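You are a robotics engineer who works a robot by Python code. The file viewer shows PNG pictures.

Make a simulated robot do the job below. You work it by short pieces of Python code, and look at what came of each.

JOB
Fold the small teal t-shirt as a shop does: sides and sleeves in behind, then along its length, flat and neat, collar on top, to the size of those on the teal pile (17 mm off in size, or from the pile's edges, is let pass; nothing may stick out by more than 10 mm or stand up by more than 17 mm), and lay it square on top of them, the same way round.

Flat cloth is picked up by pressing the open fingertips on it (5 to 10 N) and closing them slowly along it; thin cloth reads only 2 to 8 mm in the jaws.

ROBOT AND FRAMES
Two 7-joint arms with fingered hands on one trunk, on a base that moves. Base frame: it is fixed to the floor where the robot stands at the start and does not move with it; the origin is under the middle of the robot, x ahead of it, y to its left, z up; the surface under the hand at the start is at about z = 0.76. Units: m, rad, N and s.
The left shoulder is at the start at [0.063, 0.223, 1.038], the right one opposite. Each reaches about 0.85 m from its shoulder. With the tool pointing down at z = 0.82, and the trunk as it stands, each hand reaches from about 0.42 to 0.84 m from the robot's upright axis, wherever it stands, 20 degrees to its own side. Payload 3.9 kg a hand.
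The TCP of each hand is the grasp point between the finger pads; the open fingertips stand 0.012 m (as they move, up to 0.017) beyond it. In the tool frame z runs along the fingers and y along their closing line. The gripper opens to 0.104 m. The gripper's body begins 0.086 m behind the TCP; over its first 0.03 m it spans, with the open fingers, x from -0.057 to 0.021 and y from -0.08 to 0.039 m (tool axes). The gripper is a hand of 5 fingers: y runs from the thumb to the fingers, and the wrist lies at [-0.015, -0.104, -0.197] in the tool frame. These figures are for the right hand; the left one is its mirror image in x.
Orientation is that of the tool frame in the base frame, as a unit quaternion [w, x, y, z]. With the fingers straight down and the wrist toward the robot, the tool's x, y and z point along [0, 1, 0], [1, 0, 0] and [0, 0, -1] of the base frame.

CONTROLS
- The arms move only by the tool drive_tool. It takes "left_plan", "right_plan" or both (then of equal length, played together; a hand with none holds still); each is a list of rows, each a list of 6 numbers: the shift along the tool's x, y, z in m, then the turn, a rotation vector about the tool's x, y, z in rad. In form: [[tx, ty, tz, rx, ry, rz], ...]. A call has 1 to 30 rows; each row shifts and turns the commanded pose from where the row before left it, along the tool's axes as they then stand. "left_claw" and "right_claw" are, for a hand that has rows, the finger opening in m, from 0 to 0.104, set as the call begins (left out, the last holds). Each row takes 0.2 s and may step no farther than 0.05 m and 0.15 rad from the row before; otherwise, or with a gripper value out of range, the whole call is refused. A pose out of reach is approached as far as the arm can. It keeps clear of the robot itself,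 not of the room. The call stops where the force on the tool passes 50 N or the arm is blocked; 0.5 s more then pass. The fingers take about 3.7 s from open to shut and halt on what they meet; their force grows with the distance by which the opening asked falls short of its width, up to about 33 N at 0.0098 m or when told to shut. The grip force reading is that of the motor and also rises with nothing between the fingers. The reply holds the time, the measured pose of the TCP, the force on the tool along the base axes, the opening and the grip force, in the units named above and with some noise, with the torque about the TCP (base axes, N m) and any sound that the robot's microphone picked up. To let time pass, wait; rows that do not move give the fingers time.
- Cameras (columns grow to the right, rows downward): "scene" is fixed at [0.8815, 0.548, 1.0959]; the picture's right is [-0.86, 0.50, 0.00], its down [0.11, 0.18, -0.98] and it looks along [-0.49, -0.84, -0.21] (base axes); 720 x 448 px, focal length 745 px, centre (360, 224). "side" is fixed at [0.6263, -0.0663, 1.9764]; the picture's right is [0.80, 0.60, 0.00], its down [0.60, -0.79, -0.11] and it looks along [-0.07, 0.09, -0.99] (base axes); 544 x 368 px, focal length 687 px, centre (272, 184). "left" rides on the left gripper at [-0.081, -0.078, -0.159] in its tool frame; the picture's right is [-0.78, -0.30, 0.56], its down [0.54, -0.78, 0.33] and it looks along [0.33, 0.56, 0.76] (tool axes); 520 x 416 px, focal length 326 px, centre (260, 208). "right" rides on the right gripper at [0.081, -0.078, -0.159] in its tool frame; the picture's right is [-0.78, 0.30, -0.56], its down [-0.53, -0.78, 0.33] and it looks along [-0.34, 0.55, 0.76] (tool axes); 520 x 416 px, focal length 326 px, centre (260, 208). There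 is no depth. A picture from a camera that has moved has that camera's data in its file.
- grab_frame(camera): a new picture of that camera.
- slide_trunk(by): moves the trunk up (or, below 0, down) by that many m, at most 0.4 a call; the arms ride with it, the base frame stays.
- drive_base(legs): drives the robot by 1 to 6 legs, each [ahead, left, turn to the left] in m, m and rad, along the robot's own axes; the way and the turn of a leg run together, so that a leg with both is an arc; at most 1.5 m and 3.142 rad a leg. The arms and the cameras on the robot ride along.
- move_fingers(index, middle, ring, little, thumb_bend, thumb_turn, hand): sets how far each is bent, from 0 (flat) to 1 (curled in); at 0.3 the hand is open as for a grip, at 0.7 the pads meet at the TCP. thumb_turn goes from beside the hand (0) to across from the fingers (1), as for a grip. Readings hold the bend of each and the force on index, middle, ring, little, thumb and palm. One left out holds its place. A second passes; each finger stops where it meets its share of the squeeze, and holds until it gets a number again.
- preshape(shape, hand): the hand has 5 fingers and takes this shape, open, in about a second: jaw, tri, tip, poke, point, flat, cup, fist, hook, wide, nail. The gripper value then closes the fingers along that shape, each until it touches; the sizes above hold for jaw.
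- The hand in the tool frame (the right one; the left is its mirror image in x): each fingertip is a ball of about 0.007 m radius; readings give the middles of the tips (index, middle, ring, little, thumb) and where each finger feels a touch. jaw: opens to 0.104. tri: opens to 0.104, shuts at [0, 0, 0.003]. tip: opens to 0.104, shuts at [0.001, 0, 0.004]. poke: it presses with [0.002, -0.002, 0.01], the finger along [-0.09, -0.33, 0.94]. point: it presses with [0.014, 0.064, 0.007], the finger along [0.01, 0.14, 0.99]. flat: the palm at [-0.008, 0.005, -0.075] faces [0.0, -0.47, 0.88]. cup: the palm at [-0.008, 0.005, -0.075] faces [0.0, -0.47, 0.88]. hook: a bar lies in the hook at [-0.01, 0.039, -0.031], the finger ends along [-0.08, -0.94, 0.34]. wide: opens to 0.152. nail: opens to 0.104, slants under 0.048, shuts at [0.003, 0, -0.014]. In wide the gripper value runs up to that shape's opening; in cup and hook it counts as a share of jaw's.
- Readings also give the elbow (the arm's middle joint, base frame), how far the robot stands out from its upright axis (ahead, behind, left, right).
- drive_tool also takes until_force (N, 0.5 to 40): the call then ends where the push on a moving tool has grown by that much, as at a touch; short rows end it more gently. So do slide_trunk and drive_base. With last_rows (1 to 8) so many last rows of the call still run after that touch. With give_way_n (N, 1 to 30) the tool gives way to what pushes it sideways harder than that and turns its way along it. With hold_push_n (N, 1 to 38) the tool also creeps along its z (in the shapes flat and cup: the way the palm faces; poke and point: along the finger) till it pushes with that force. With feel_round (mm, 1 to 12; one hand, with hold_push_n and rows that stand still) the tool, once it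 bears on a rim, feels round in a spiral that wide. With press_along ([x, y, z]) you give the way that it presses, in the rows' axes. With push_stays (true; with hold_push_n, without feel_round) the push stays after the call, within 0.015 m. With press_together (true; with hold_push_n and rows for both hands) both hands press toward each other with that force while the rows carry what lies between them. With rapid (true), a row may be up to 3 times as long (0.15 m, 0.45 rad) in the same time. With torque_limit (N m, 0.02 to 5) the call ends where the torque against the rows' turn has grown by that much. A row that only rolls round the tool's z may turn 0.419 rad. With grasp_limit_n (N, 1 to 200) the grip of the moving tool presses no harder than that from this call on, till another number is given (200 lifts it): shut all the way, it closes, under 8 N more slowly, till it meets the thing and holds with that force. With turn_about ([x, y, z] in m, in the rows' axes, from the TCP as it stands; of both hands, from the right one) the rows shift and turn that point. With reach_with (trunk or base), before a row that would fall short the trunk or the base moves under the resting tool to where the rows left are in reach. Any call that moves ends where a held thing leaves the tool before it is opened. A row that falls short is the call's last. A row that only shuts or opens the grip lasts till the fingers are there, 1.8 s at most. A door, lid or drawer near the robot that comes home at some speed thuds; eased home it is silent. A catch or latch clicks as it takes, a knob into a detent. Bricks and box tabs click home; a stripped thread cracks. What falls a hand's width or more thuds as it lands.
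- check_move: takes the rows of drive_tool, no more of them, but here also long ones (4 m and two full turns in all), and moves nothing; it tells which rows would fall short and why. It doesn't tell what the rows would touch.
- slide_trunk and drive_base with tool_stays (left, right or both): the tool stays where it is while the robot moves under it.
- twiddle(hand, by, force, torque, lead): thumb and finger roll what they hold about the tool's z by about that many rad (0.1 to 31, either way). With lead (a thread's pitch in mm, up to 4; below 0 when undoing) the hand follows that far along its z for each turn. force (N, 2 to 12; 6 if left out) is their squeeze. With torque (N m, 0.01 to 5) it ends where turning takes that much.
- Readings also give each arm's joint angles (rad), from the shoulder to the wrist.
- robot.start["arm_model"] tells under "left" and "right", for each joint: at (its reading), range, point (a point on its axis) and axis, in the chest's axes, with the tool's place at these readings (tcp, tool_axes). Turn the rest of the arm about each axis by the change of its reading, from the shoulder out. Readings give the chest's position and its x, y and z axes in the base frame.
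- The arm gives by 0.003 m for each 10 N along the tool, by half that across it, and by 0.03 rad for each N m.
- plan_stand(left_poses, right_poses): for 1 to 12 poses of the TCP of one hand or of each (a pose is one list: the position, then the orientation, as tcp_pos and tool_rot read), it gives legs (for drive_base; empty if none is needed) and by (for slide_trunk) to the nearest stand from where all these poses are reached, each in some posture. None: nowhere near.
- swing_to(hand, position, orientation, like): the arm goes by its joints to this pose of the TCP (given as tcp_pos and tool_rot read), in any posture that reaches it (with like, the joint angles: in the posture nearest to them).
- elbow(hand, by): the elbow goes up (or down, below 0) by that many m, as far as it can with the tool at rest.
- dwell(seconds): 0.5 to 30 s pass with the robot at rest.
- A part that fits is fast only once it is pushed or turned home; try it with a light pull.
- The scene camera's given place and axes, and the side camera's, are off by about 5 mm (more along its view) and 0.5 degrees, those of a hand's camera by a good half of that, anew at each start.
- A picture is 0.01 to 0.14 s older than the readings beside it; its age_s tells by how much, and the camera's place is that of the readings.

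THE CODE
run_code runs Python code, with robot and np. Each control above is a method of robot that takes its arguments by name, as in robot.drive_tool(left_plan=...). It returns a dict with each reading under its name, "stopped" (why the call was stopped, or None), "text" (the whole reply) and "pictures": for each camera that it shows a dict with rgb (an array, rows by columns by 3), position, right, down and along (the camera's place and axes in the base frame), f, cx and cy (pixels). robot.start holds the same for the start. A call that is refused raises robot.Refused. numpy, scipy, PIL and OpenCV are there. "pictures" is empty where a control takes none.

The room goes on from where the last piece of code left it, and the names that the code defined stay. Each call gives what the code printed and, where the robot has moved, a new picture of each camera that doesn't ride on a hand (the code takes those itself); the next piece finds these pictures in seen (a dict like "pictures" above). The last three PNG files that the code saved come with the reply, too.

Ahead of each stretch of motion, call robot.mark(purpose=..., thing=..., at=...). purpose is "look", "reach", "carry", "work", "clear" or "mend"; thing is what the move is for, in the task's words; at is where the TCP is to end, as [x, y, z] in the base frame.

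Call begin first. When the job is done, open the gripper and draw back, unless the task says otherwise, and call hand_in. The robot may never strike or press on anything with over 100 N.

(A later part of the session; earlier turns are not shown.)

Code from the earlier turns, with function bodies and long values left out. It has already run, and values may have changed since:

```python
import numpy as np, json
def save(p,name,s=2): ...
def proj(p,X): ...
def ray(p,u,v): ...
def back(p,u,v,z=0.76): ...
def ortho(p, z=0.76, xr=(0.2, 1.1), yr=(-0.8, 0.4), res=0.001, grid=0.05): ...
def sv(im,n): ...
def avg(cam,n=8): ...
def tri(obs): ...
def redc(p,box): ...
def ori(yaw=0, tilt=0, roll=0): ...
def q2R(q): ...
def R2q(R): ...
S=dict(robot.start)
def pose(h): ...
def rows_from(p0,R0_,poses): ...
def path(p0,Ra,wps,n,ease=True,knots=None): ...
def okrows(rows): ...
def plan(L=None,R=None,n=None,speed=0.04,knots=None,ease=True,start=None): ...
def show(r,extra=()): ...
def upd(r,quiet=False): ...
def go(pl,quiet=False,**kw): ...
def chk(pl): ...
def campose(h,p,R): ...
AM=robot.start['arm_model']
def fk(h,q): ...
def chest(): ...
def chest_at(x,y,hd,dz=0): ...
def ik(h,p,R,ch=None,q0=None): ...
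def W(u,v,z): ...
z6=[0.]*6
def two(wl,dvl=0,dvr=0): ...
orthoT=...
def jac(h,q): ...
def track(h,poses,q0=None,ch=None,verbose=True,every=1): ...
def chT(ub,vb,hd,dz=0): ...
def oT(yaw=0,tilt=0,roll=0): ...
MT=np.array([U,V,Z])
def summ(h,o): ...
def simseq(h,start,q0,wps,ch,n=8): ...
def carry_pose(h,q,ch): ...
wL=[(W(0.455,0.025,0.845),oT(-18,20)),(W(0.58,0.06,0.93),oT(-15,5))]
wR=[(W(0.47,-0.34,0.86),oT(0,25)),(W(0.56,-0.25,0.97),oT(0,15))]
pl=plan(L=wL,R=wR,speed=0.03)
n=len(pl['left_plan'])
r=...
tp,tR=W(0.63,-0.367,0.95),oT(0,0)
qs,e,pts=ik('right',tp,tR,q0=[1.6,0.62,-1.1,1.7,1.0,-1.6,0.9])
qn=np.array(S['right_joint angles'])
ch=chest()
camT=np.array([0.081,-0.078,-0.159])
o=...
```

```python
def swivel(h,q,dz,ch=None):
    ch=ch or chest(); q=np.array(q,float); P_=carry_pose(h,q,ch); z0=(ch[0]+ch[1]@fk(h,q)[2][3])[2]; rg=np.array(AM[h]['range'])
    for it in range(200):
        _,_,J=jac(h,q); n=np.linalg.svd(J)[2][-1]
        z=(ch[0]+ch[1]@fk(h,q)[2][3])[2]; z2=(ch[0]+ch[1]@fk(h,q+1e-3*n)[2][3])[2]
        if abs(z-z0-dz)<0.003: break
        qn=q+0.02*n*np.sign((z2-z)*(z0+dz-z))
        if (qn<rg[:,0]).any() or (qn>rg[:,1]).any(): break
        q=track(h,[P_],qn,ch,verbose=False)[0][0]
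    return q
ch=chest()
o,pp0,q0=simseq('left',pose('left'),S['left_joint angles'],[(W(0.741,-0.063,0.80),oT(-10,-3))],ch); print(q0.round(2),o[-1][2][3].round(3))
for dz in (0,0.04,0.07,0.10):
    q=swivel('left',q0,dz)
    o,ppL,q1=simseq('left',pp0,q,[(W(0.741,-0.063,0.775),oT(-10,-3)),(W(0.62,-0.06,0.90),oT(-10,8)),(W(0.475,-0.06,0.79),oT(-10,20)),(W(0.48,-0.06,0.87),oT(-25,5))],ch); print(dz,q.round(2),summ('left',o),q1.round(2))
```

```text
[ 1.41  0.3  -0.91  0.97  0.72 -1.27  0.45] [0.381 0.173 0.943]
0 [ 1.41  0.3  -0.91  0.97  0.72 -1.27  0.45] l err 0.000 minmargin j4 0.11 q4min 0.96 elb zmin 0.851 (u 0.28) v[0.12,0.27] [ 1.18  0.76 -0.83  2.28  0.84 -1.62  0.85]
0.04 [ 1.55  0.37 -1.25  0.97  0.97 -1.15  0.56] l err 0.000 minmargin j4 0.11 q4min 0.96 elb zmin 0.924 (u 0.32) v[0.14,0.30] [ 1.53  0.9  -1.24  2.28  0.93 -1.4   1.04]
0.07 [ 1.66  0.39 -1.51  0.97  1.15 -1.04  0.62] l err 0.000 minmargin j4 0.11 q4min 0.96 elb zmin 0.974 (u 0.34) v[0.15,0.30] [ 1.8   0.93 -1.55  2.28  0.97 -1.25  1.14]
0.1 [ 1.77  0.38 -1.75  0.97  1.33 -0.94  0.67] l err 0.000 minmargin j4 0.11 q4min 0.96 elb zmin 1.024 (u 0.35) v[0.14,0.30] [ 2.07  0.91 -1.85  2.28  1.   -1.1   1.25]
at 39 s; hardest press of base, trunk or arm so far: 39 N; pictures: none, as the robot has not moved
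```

```python
def warn(r): 
    w=[l for l in r['text'].split('\n') if any(k in l for k in ('lean','sound','heard','thud','short','slip','left the'))]
    if w: print('WARN',w)
pl=plan(L=[(W(0.70,-0.064,0.85),oT(-12,0)),(W(0.741,-0.063,0.80),oT(-10,-2))],speed=0.035)
r=go(pl); warn(r)
r=upd(robot.elbow(hand='left',by=0.06)); warn(r)
r=upd(robot.swing_to(hand='right',position=tp.tolist(),orientation=R2q(tR),like=qs.tolist())); warn(r); print(S['right_joint angles'],S['left_joint angles'])
```

```text
stopped None; time 41.1; 
left [0.7432, 0.0282, 0.8004] ypr [-2.8 -2.   0. ] F [0.2, 0.5, -0.2] gap 0.0318 grip 0.1 ff [0.1, 0.0, 0.1, 0.1, 0.0, 0.1] elb [0.377, 0.177, 0.937]
right [0.6014, -0.3099, 0.969] ypr [ 7.  15.  -0.1] F [0.2, 0.8, 0.9] gap 0.0318 grip 0.1 ff [0.1, 0.0, 0.0, 0.0, 0.1, 0.0] elb [0.329, -0.535, 0.934]
stopped None; time 42.2; 
left [0.7436, 0.0289, 0.8004] ypr [-2.7 -1.8  0.1] F [0.1, -0.1, 0.1] gap 0.0318 grip 0.1 ff [0.1, 0.1, 0.0, 0.0, 0.1, 0.0] elb [0.383, 0.203, 0.997]
right [0.6015, -0.31, 0.9685] ypr [ 7.  15.  -0.1] F [0.1, 0.3, 0.6] gap 0.0318 grip 0.1 ff [0.0, 0.1, 0.0, 0.0, 0.0, 0.0] elb [0.33, -0.535, 0.933]
stopped None; time 49.9; 
left [0.7435, 0.0287, 0.8002] ypr [-2.8 -1.9  0. ] F [0.2, 0.0, 0.1] gap 0.0318 grip 0.0 ff [0.1, 0.0, 0.1, 0.0, 0.0, 0.0] elb [0.383, 0.204, 1.002]
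right [0.6701, -0.2875, 0.9501] ypr [ 7.1 -0.   0. ] F [-0.2, -0.1, 0.4] gap 0.0318 grip 0.0 ff [0.0, 0.0, 0.0, 0.0, 0.1, 0.0] elb [0.368, -0.504, 1.018]
[1.649, 0.529, -1.031, 1.433, 0.99, -1.518, 0.627] [1.627, 0.408, -1.428, 1.021, 1.068, -1.073, 0.644]
at 50 s; hardest press of base, trunk or arm so far: 39 N; pictures: scene, side
```

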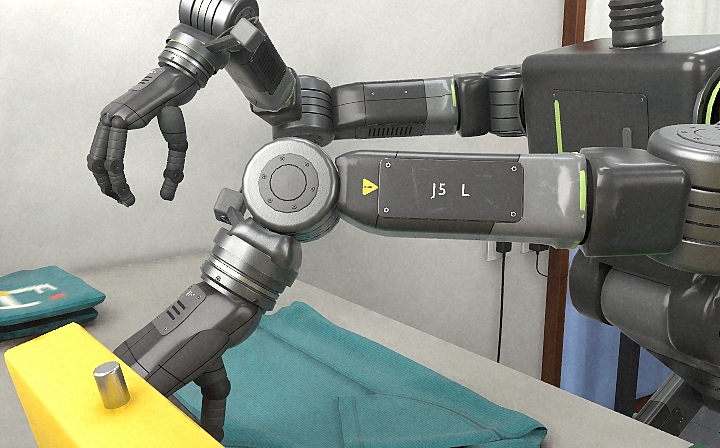

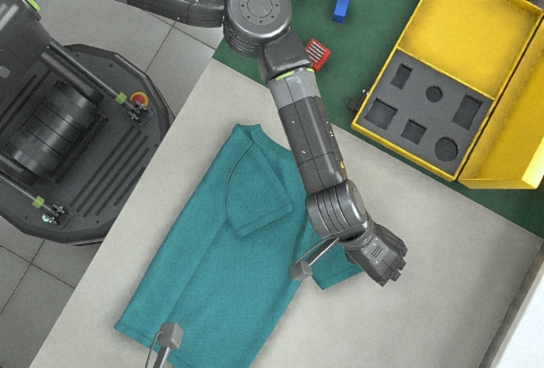

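```python
wL=[(W(0.741,-0.063,0.79),oT(-10,-2)),(W(0.741,-0.063,0.778),oT(-10,-2))]; wR=[(W(0.657,-0.364,0.83),oT(0,-10)),(W(0.657,-0.364,0.780),oT(0,-12))]
pl=plan(L=wL,R=wR,speed=0.025); r=chk(pl)
if 'every row' in r['text']:
    r=go(pl,right_claw=0.028); warn(r)
    save(avg('left',3),'left.png'); save(avg('right',3),'right.png')
```

```text
every row is in reach
left fingertips at the last pose, as now bent (base frame): [[0.765, 0.02, 0.774], [0.766, 0.037, 0.774], [0.767, 0.054, 0.778], [0.77, 0.069, 0.79], [0.719, 0.029, 0.776]]
right fingertips at the last pose, as now bent (base frame): [[0.717, -0.273, 0.771], [0.719, -0.29, 0.771], [0.722, -0.305, 0.775], [0.73, -0.321, 0.787], [0.673, -0.284, 0.782]]
stopped None; time 52.8; 
left [0.7424, 0.0276, 0.7783] ypr [-3.3 -2.   0. ] F [0.1, 0.1, 0.0] gap 0.0318 grip 0.1 ff [0.1, 0.1, 0.0, 0.0, 0.1, 0.0] elb [0.382, 0.203, 0.99]
right [0.6965, -0.2811, 0.7799] ypr [  6.8 -12.   -0. ] F [0.1, -0.4, 0.3] gap 0.0269 grip 0.1 ff [0.0, 0.0, 0.0, 0.1, 0.0, 0.1] elb [0.377, -0.46, 0.958]
at 53 s; hardest press of base, trunk or arm so far: 39 N; pictures: scene, side, left.png, right.png
```

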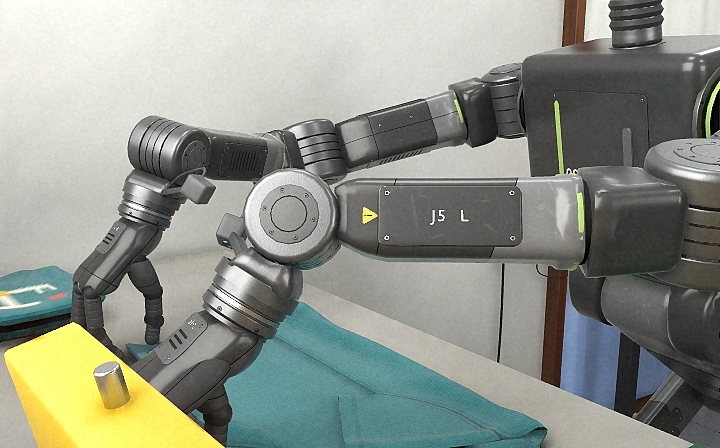

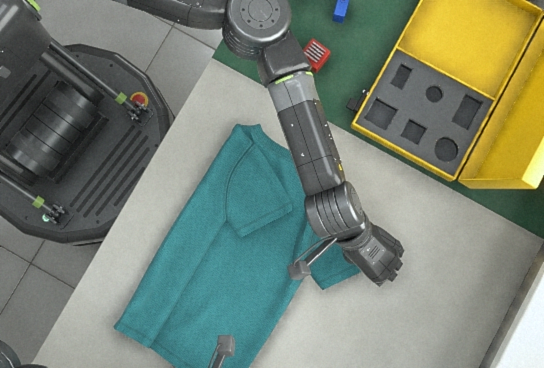

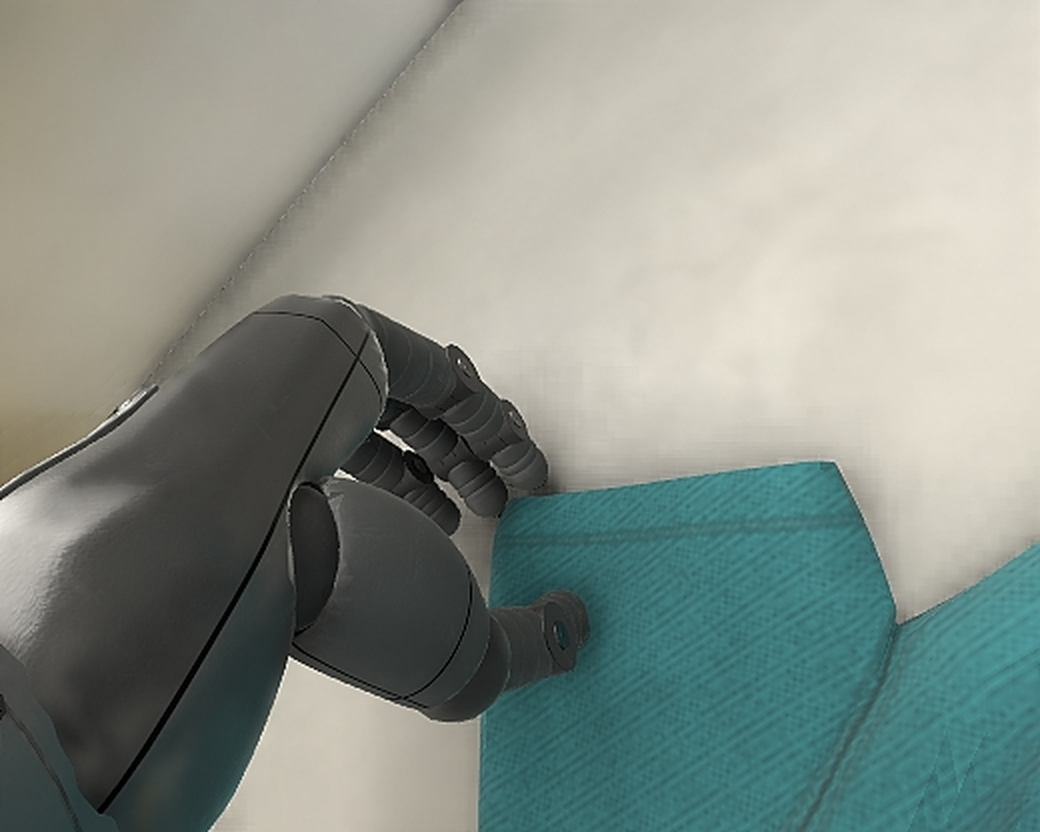

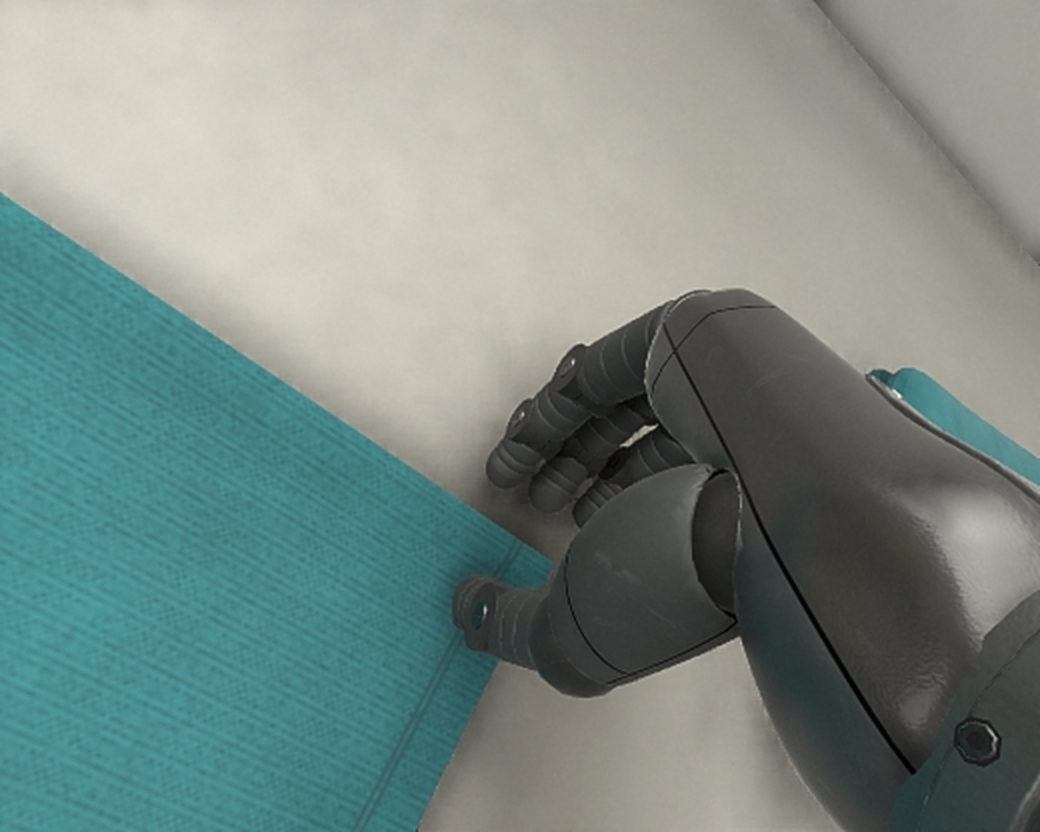

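```python
wL=[(W(0.740,-0.063,0.7745),oT(-10,-2)),(W(0.740,-0.063,0.7744),oT(-10,-2))]; wR=[(W(0.656,-0.364,0.7775),oT(0,-12)),(W(0.642,-0.364,0.7775),oT(0,-12))]
pl=plan(L=wL,R=wR,n=9,knots=[0,0.3,1],ease=False)
r=go(pl,hold_push_n=5); warn(r)
save(avg('left',3),'left.png'); save(avg('right',3),'right.png')
```

```text
stopped None; time 55.0; 
left [0.7432, 0.0274, 0.7736] ypr [-2.8 -1.7  0. ] F [0.2, 1.0, 4.7] gap 0.0308 grip 0.1 ff [3.4, 0.9, 0.0, 0.0, 0.0, 0.0] elb [0.382, 0.201, 0.987]
right [0.6818, -0.2823, 0.776] ypr [  6.9 -11.5   0.1] F [1.4, -0.1, 4.1] gap 0.0273 grip 0.0 ff [3.7, 0.1, 0.0, 0.1, 0.0, 0.0] elb [0.37, -0.473, 0.95]
at 55 s; hardest press of base, trunk or arm so far: 39 N; pictures: scene, side, left.png, right.png
```

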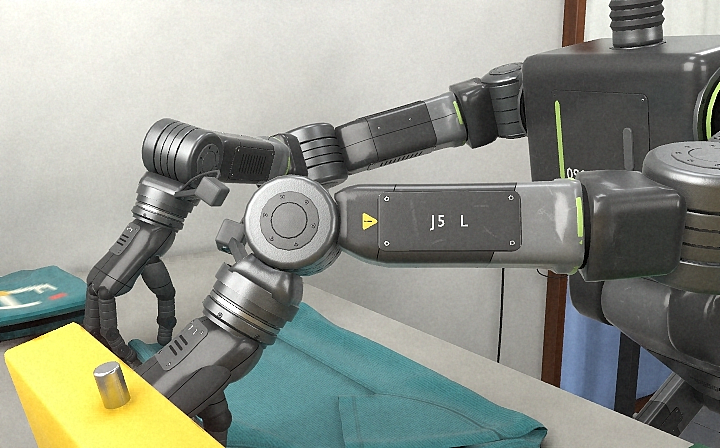

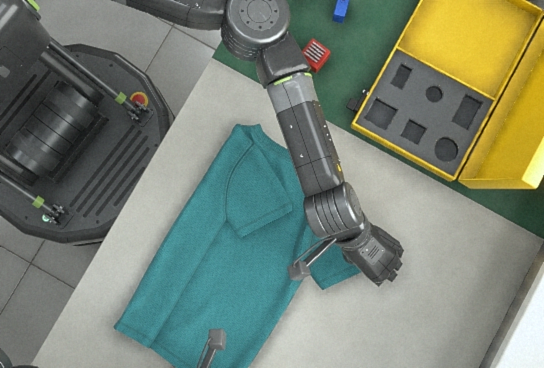

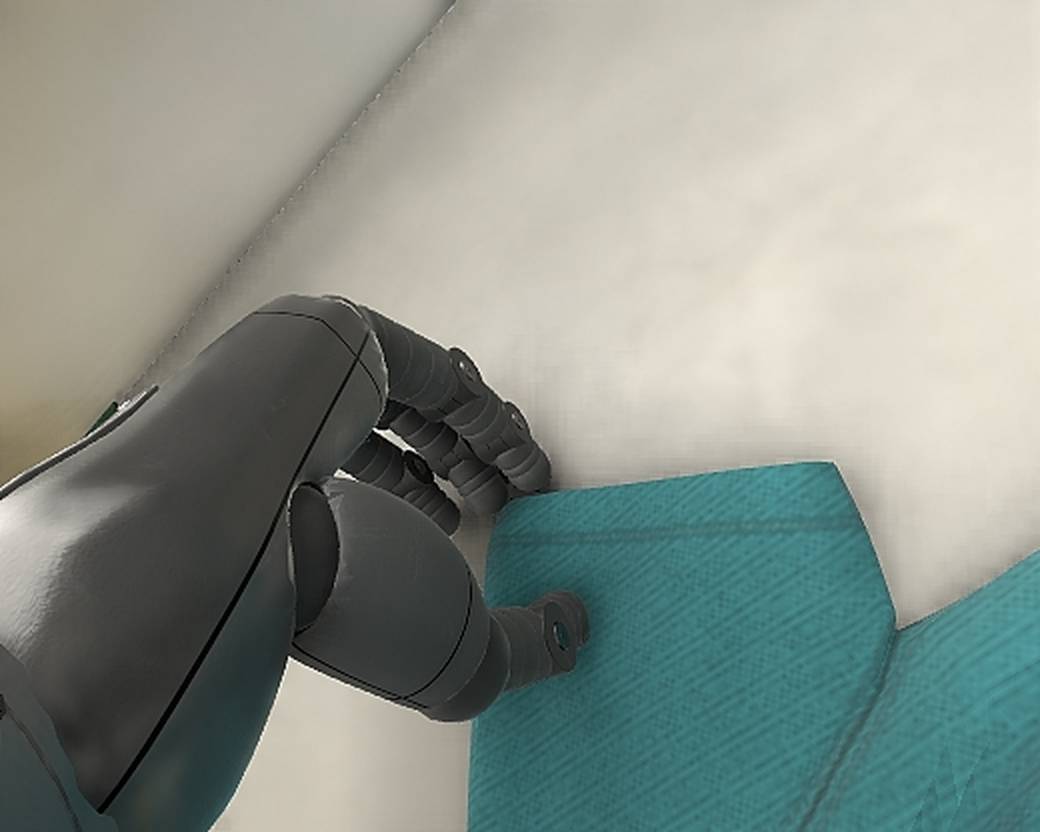

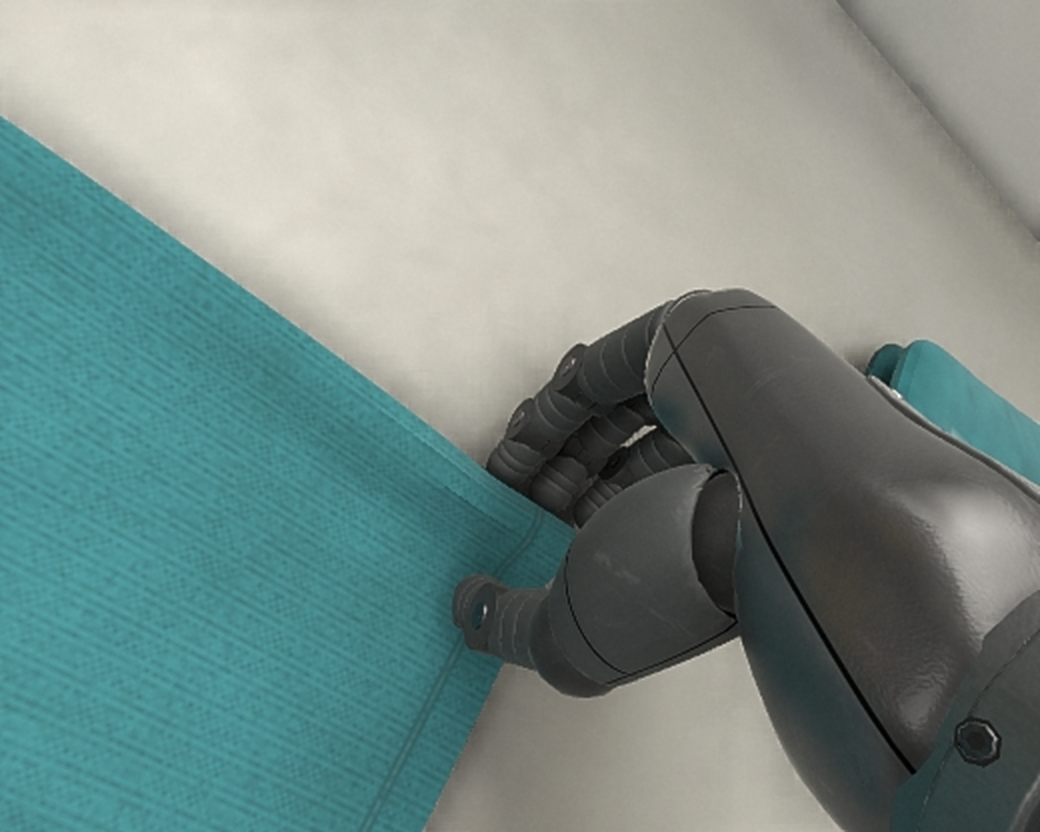

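```python
pl={'left_plan':[[0,0,0,0,0,0]]*4,'right_plan':[z6]*4}
pL,RL=pose('left'); rr=rows_from(pL,RL,[(pL,oT(-10,0.5))])[0]
pl['left_plan']=[rr]+[z6]*3
r=go(pl,hold_push_n=6); warn(r)
r=go({'left_plan':[z6]*8,'right_plan':[z6]*8},hold_push_n=6,left_claw=0.0,right_claw=0.0); warn(r)
save(avg('left',3),'left.png'); save(avg('right',3),'right.png')
```

```text
stopped None; time 56.4; 
left [0.7426, 0.0269, 0.7722] ypr [-3.3 -0.1 -0.4] F [-1.0, 0.4, 5.1] gap 0.0301 grip 3.2 ff [0.0, 0.0, 0.0, 0.0, 0.0, 0.1] elb [0.379, 0.207, 0.984]
right [0.6818, -0.2821, 0.7759] ypr [  7.  -11.5   0.3] F [1.3, 0.4, 5.1] gap 0.0273 grip 0.0 ff [4.9, 0.0, 0.0, 0.1, 0.1, 0.0] elb [0.37, -0.473, 0.95]
stopped None; time 59.6; 
left [0.7423, 0.025, 0.7725] ypr [-3.4  0.4 -0.4] F [-0.4, -1.1, 6.2] gap 0.007 grip 33.5 ff [0.1, 6.1, 0.0, 0.0, 0.0, 0.0] elb [0.379, 0.208, 0.983]
right [0.6805, -0.2834, 0.7734] ypr [  6.9 -11.7   0.1] F [1.2, -1.3, 6.1] gap 0.0 grip 32.8 ff [4.6, 0.0, 0.1, 0.1, 0.0, 0.0] elb [0.3689, -0.473, 0.949]
at 60 s; hardest press of base, trunk or arm so far: 39 N; pictures: scene, side, left.png, right.png
```

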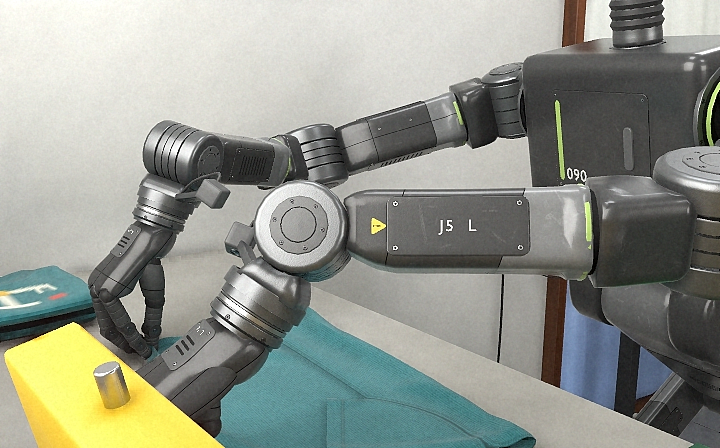

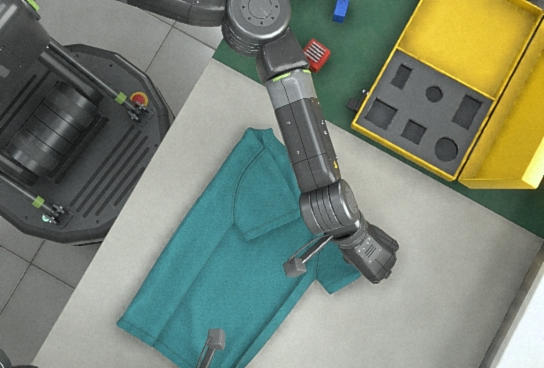

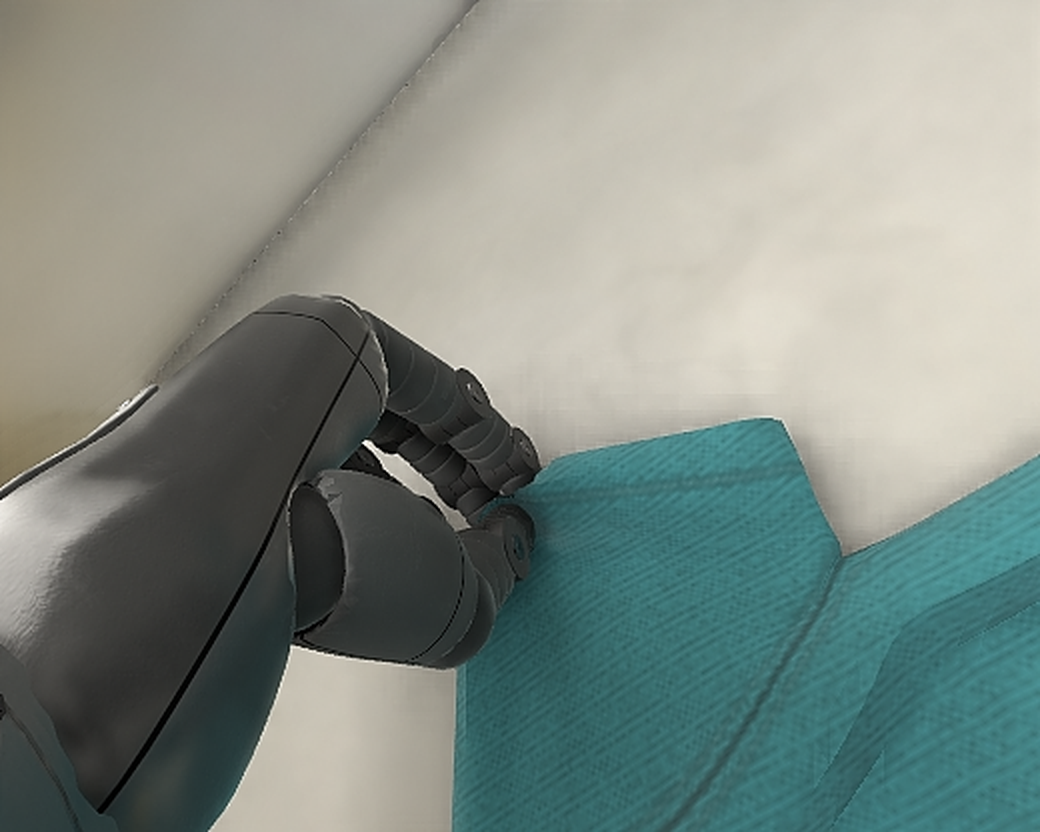

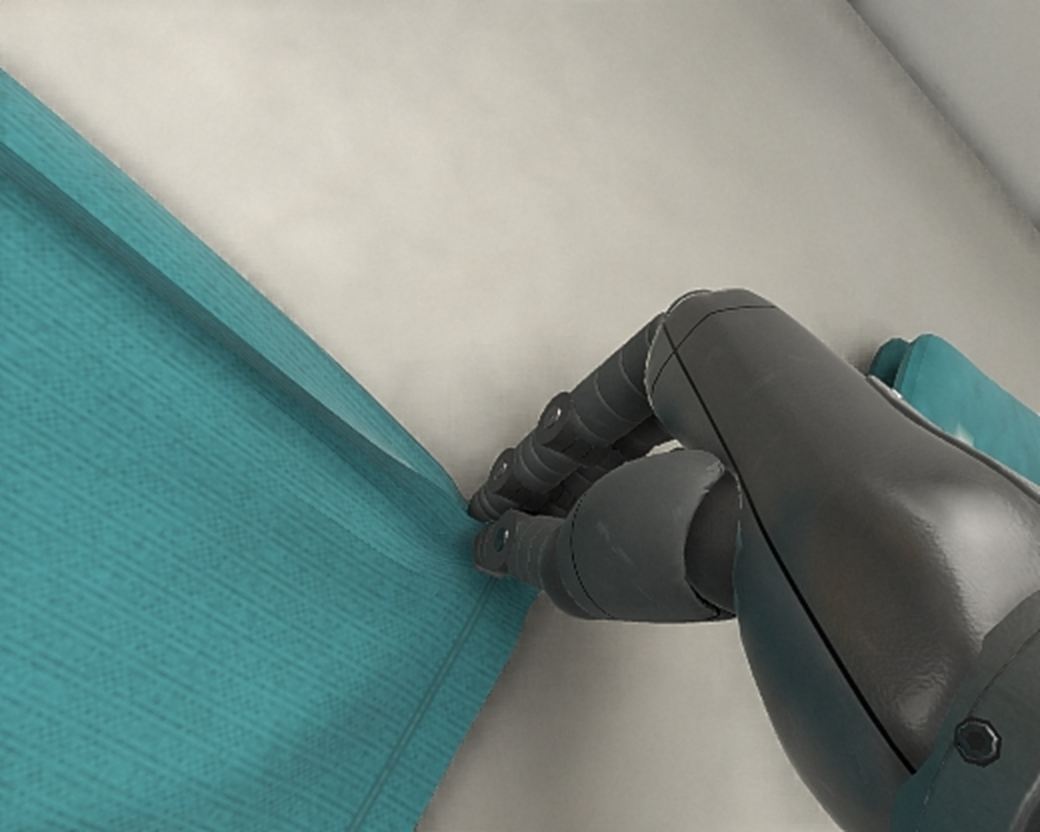

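```python
def tpos(h): return (MT@np.array(S[h+'_tcp_pos'])).round(4)
print(tpos('left'),tpos('right'),S['left_fingertips'],S['right_fingertips'])
robot.mark(purpose='work',thing='teal t-shirt: fold the far side and sleeve in',at=W(0.56,-0.364,0.785).tolist())
pl=plan(L=[(W(0.738,-0.065,0.785),oT(-10,1)),(W(0.728,-0.065,0.81),oT(-10,2))],R=[(W(0.641,-0.364,0.782),oT(0,-10)),(W(0.636,-0.364,0.792),oT(0,-5))],n=5)
r=go(pl); warn(r)
p=avg('side',6); sv(orthoT(p),'o1.png')
save(avg('left',3),'left.png'); save(avg('right',3),'right.png')
```

```text
[ 0.7398 -0.0656  0.7725] [ 0.6409 -0.3642  0.7734] [[-0.0072, 0.0126, 0.0037], [0.0105, 0.0129, 0.0033], [0.028, 0.006, 0.001], [0.0434, 0.0078, -0.0116], [0.0035, 0.0038, -0.0041]] [[0.0069, 0.0054, 0.0049], [-0.0088, 0.0038, 0.0038], [-0.0267, 0.0, 0.0008], [-0.0431, 0.0022, -0.0124], [0.0, -0.0038, 0.0042]]
stopped None; time 61.1; 
left [0.7306, 0.0265, 0.8069] ypr [-2.8  1.5  0.3] F [-0.1, 0.1, -0.3] gap 0.0035 grip 33.7 ff [0.0, 0.0, 0.0, 0.0, 0.0, 0.0] elb [0.374, 0.225, 0.997]
right [0.6759, -0.2835, 0.789] ypr [ 7.1 -5.4  0.1] F [0.1, 0.2, 0.4] gap 0.0 grip 33.3 ff [0.0, 0.0, 0.0, 0.0, 0.0, 0.1] elb [0.357, -0.496, 0.944]
at 61 s; hardest press of base, trunk or arm so far: 39 N; pictures: scene, side, o1.png, left.png, right.png
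```

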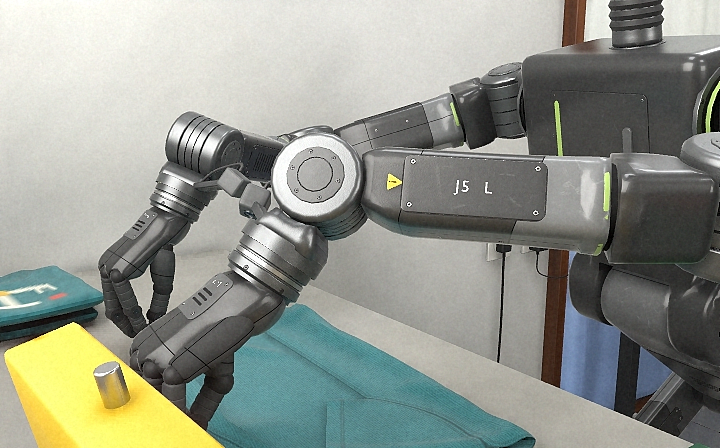

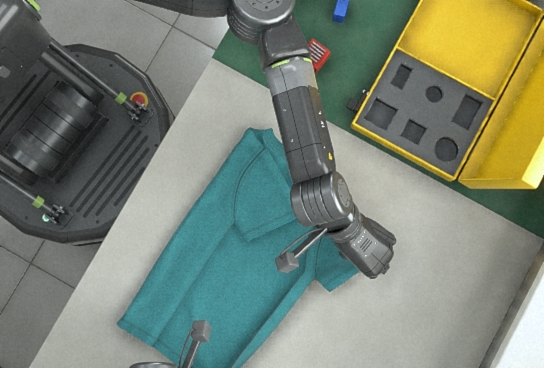

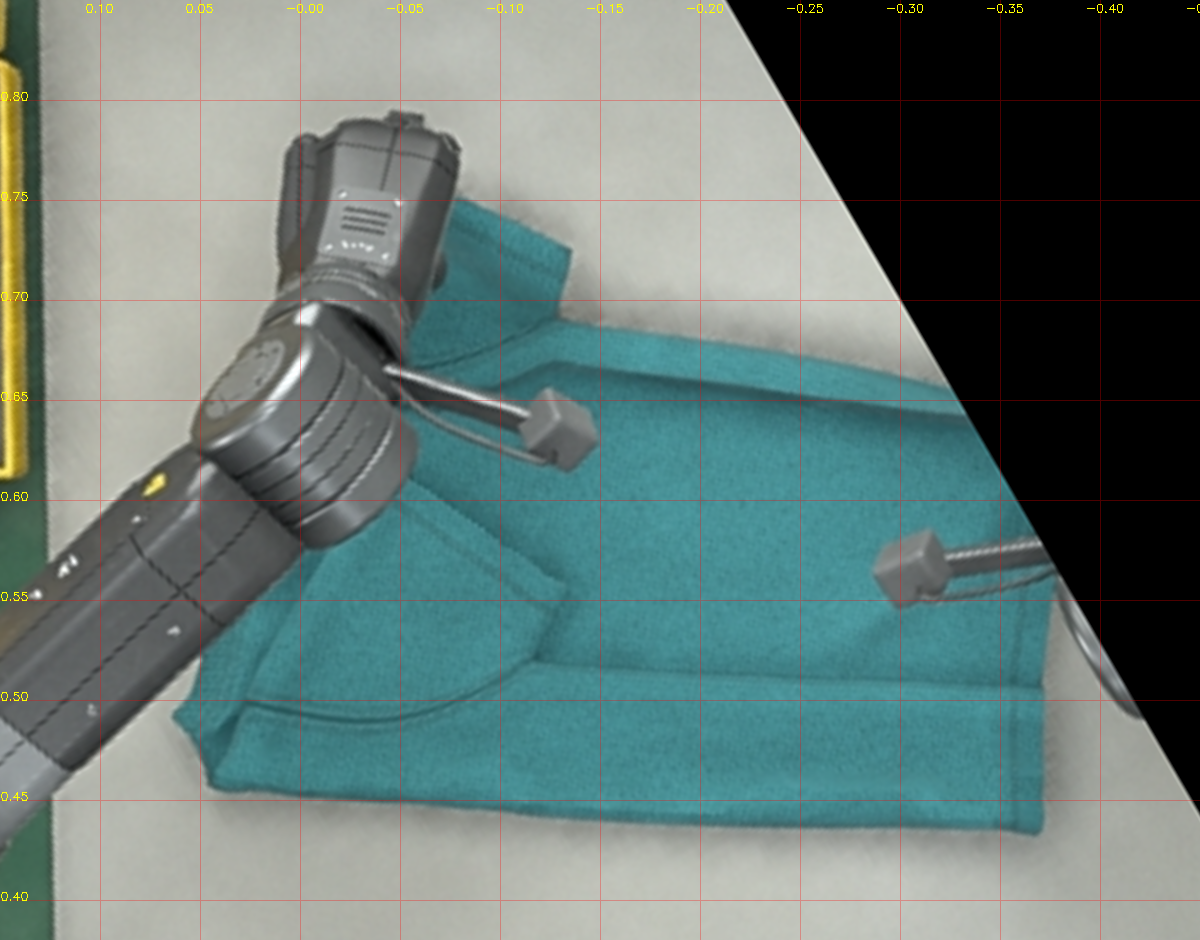

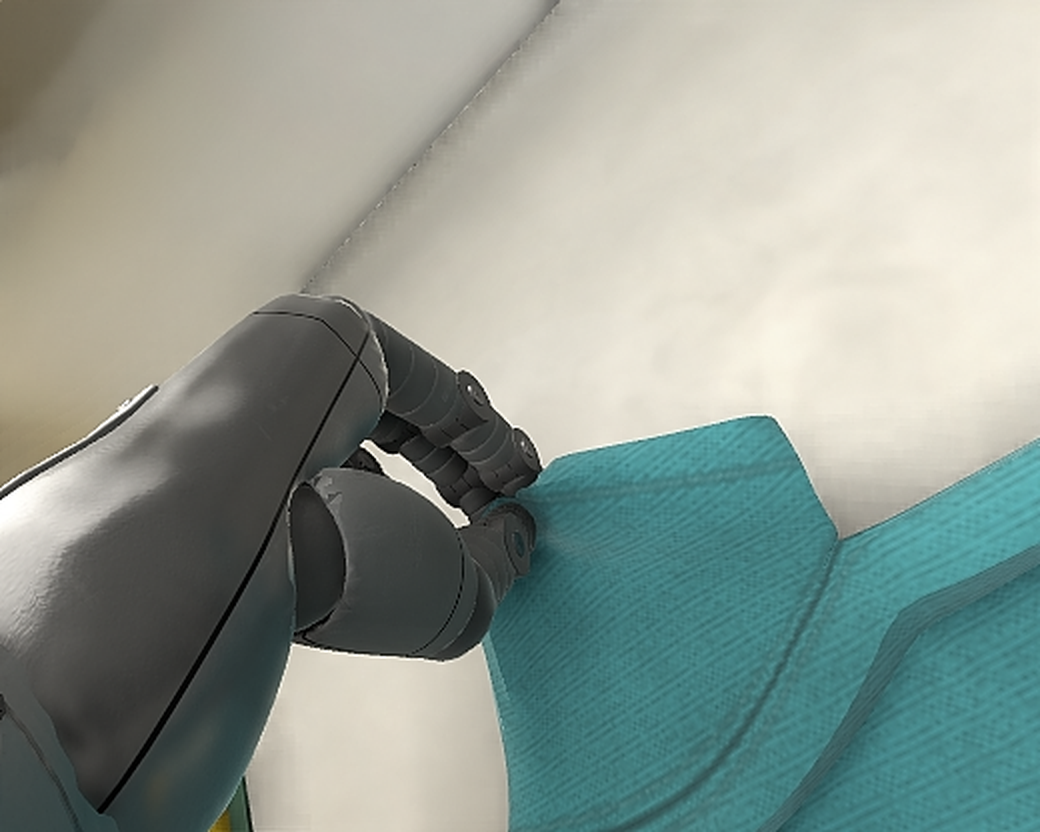

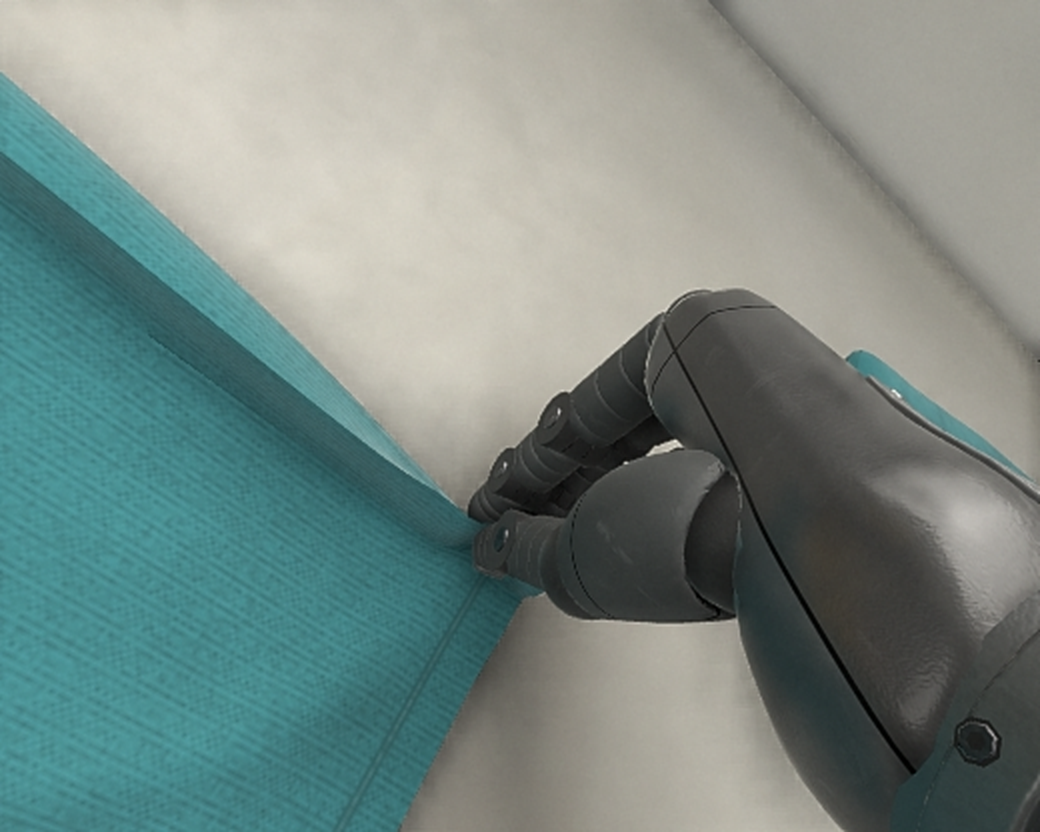

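```python
def arcb(th):
    t=np.radians(th); f=(th-20)/150
    return (W(0.612+0.128*np.cos(t),-0.065+0.012*f,0.772+0.115*np.sin(t)),oT(-10+4*f,2+20*f)),(W(0.606+0.034*np.cos(t),-0.364+0.004*f,0.785+0.022*np.sin(t)),oT(0,-5+40*f))
ths=np.linspace(20,150,16)[1:]
pL=[arcb(t)[0] for t in ths]; pR=[arcb(t)[1] for t in ths]
pl={'left_plan':rows_from(*pose('left'),pL),'right_plan':rows_from(*pose('right'),pR)}
print(summ('left',track('left',pL+[arcb(170)[0]],verbose=False)),summ('right',track('right',pR+[arcb(170)[1]],verbose=False)))
r=chk(pl)
if 'every row' in r['text']:
    r=go(pl); warn(r)
    p=avg('side',6); sv(orthoT(p,z=0.768),'o1.png')
    save(avg('left',3),'left.png'); save(avg('right',3),'right.png')
```

```text
l err 0.000 minmargin j4 0.13 q4min 1.24 elb zmin 0.953 (u 0.34) v[0.18,0.28] r err 0.000 minmargin j4 0.50 q4min 1.40 elb zmin 0.873 (u 0.18) v[-0.61,-0.54]
every row is in reach
left fingertips at the last pose, as now bent (base frame): [[0.518, 0.001, 0.828], [0.518, 0.018, 0.827], [0.508, 0.035, 0.828], [0.506, 0.05, 0.841], [0.508, 0.01, 0.832]]
right fingertips at the last pose, as now bent (base frame): [[0.622, -0.281, 0.794], [0.622, -0.296, 0.795], [0.62, -0.315, 0.795], [0.617, -0.331, 0.808], [0.613, -0.288, 0.79]]
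stopped None; time 64.5; 
left [0.5038, 0.0062, 0.8281] ypr [ 0.6 19.5  0.2] F [0.2, 0.0, 0.2] gap 0.0035 grip 33.4 ff [0.0, 0.0, 0.0, 0.0, 0.0, 0.1] elb [0.305, 0.32, 0.978]
right [0.6154, -0.2883, 0.7968] ypr [ 7.5 29.6 -0.3] F [0.3, 0.8, 0.7] gap 0.0 grip 32.8 ff [0.1, 0.0, 0.1, 0.0, 0.1, 0.1] elb [0.263, -0.578, 0.889]
at 65 s; hardest press of base, trunk or arm so far: 39 N; pictures: scene, side, o1.png, left.png, right.png
```

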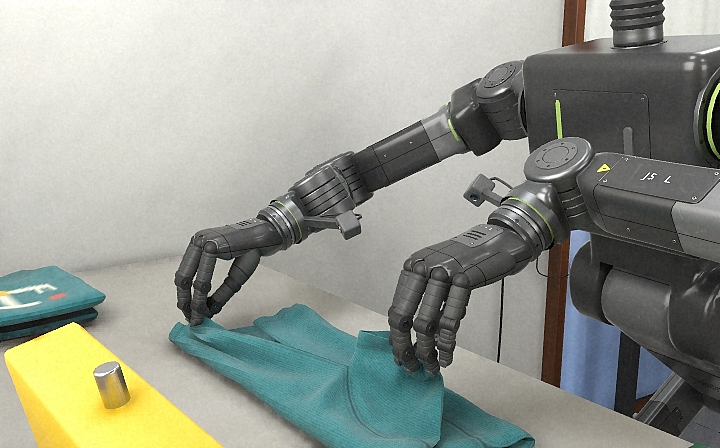

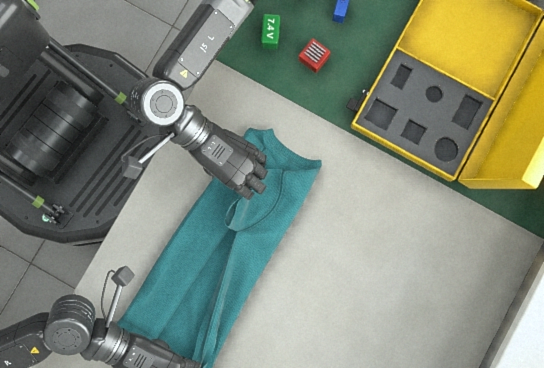

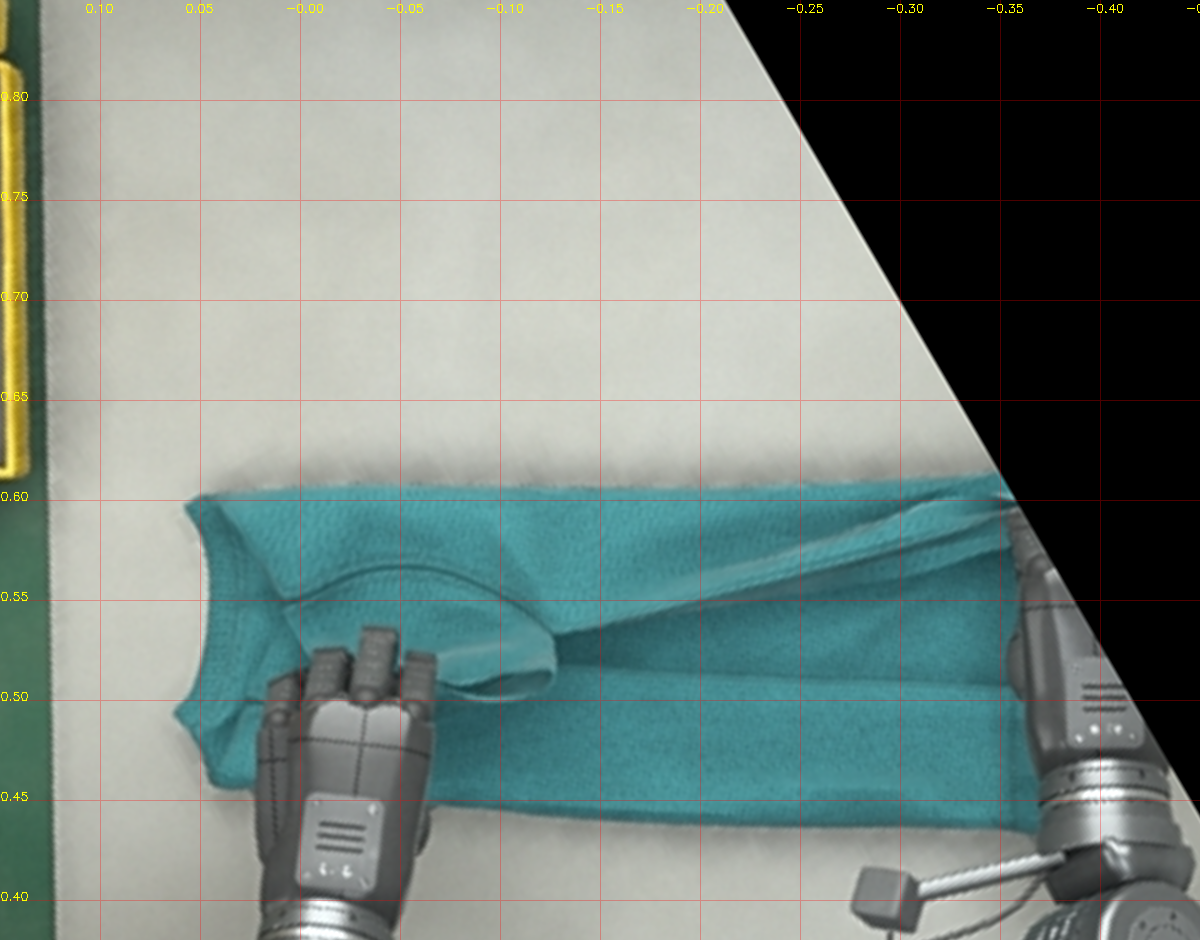

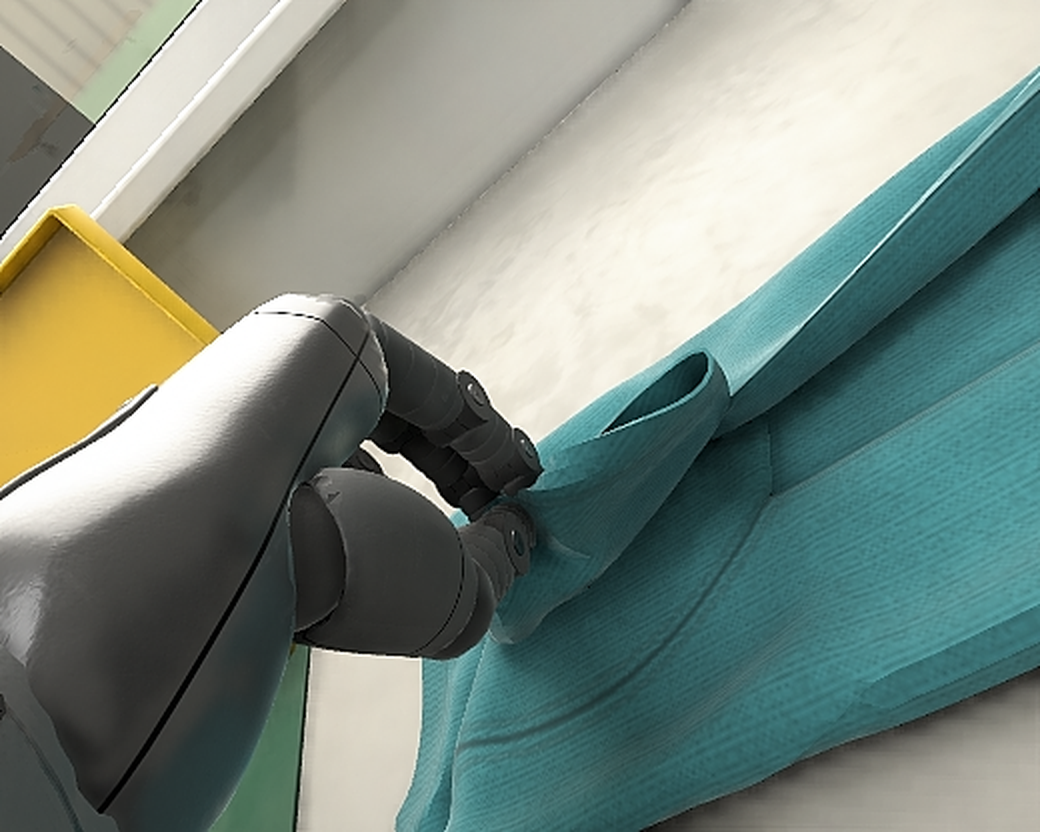

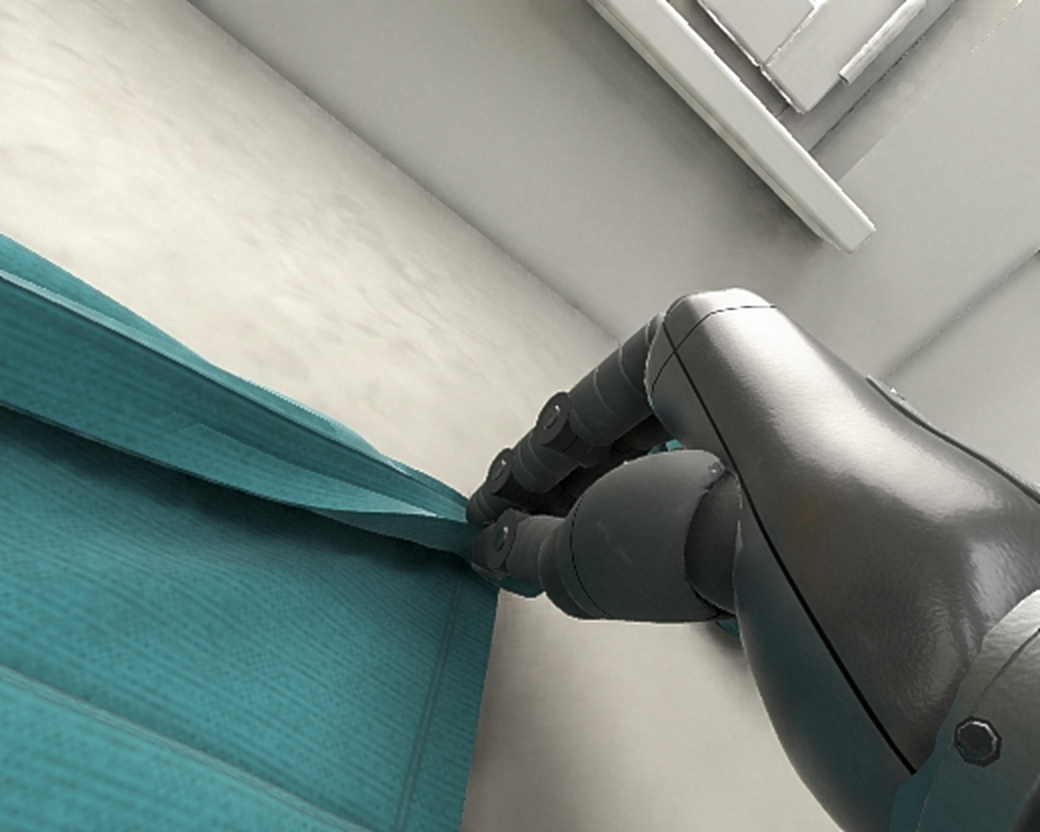

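```python
robot.mark(purpose='mend',thing='teal t-shirt: far fold too deep at the shoulder',at=W(0.49,-0.05,0.795).tolist())
wL=[(W(0.54,-0.055,0.865),oT(-7,15)),(W(0.61,-0.057,0.888),oT(-8,8)),(W(0.685,-0.06,0.868),oT(-9,2))]
wR=[(W(0.585,-0.361,0.801),oT(0,25)),(W(0.595,-0.361,0.804),oT(0,20)),(W(0.605,-0.362,0.805),oT(0,15))]
pl=plan(L=wL,R=wR,speed=0.022); r=chk(pl)
if 'every row' in r['text']:
    r=go(pl); warn(r)
    p=avg('side',6); sv(orthoT(p,z=0.768),'o1.png')
    save(avg('left',3),'left.png'); save(avg('right',3),'right.png')
```

```text
every row is in reach
left fingertips at the last pose, as now bent (base frame): [[0.7, 0.017, 0.864], [0.701, 0.034, 0.863], [0.693, 0.052, 0.868], [0.695, 0.067, 0.88], [0.693, 0.027, 0.871]]
right fingertips at the last pose, as now bent (base frame): [[0.649, -0.278, 0.802], [0.651, -0.294, 0.802], [0.648, -0.312, 0.803], [0.649, -0.328, 0.817], [0.641, -0.286, 0.799]]
stopped None; time 67.7; 
left [0.6876, 0.0238, 0.8676] ypr [-2.1  2.  -0.2] F [-0.1, 0.1, 0.1] gap 0.0035 grip 32.8 ff [0.0, 0.0, 0.0, 0.0, 0.1, 0.1] elb [0.361, 0.255, 1.022]
right [0.645, -0.2854, 0.8047] ypr [ 6.9 15.5  0. ] F [0.3, 0.6, 0.9] gap 0.0 grip 32.8 ff [0.0, 0.1, 0.1, 0.1, 0.0, 0.0] elb [0.307, -0.553, 0.916]
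at 68 s; hardest press of base, trunk or arm so far: 39 N; pictures: scene, side, o1.png, left.png, right.png
```

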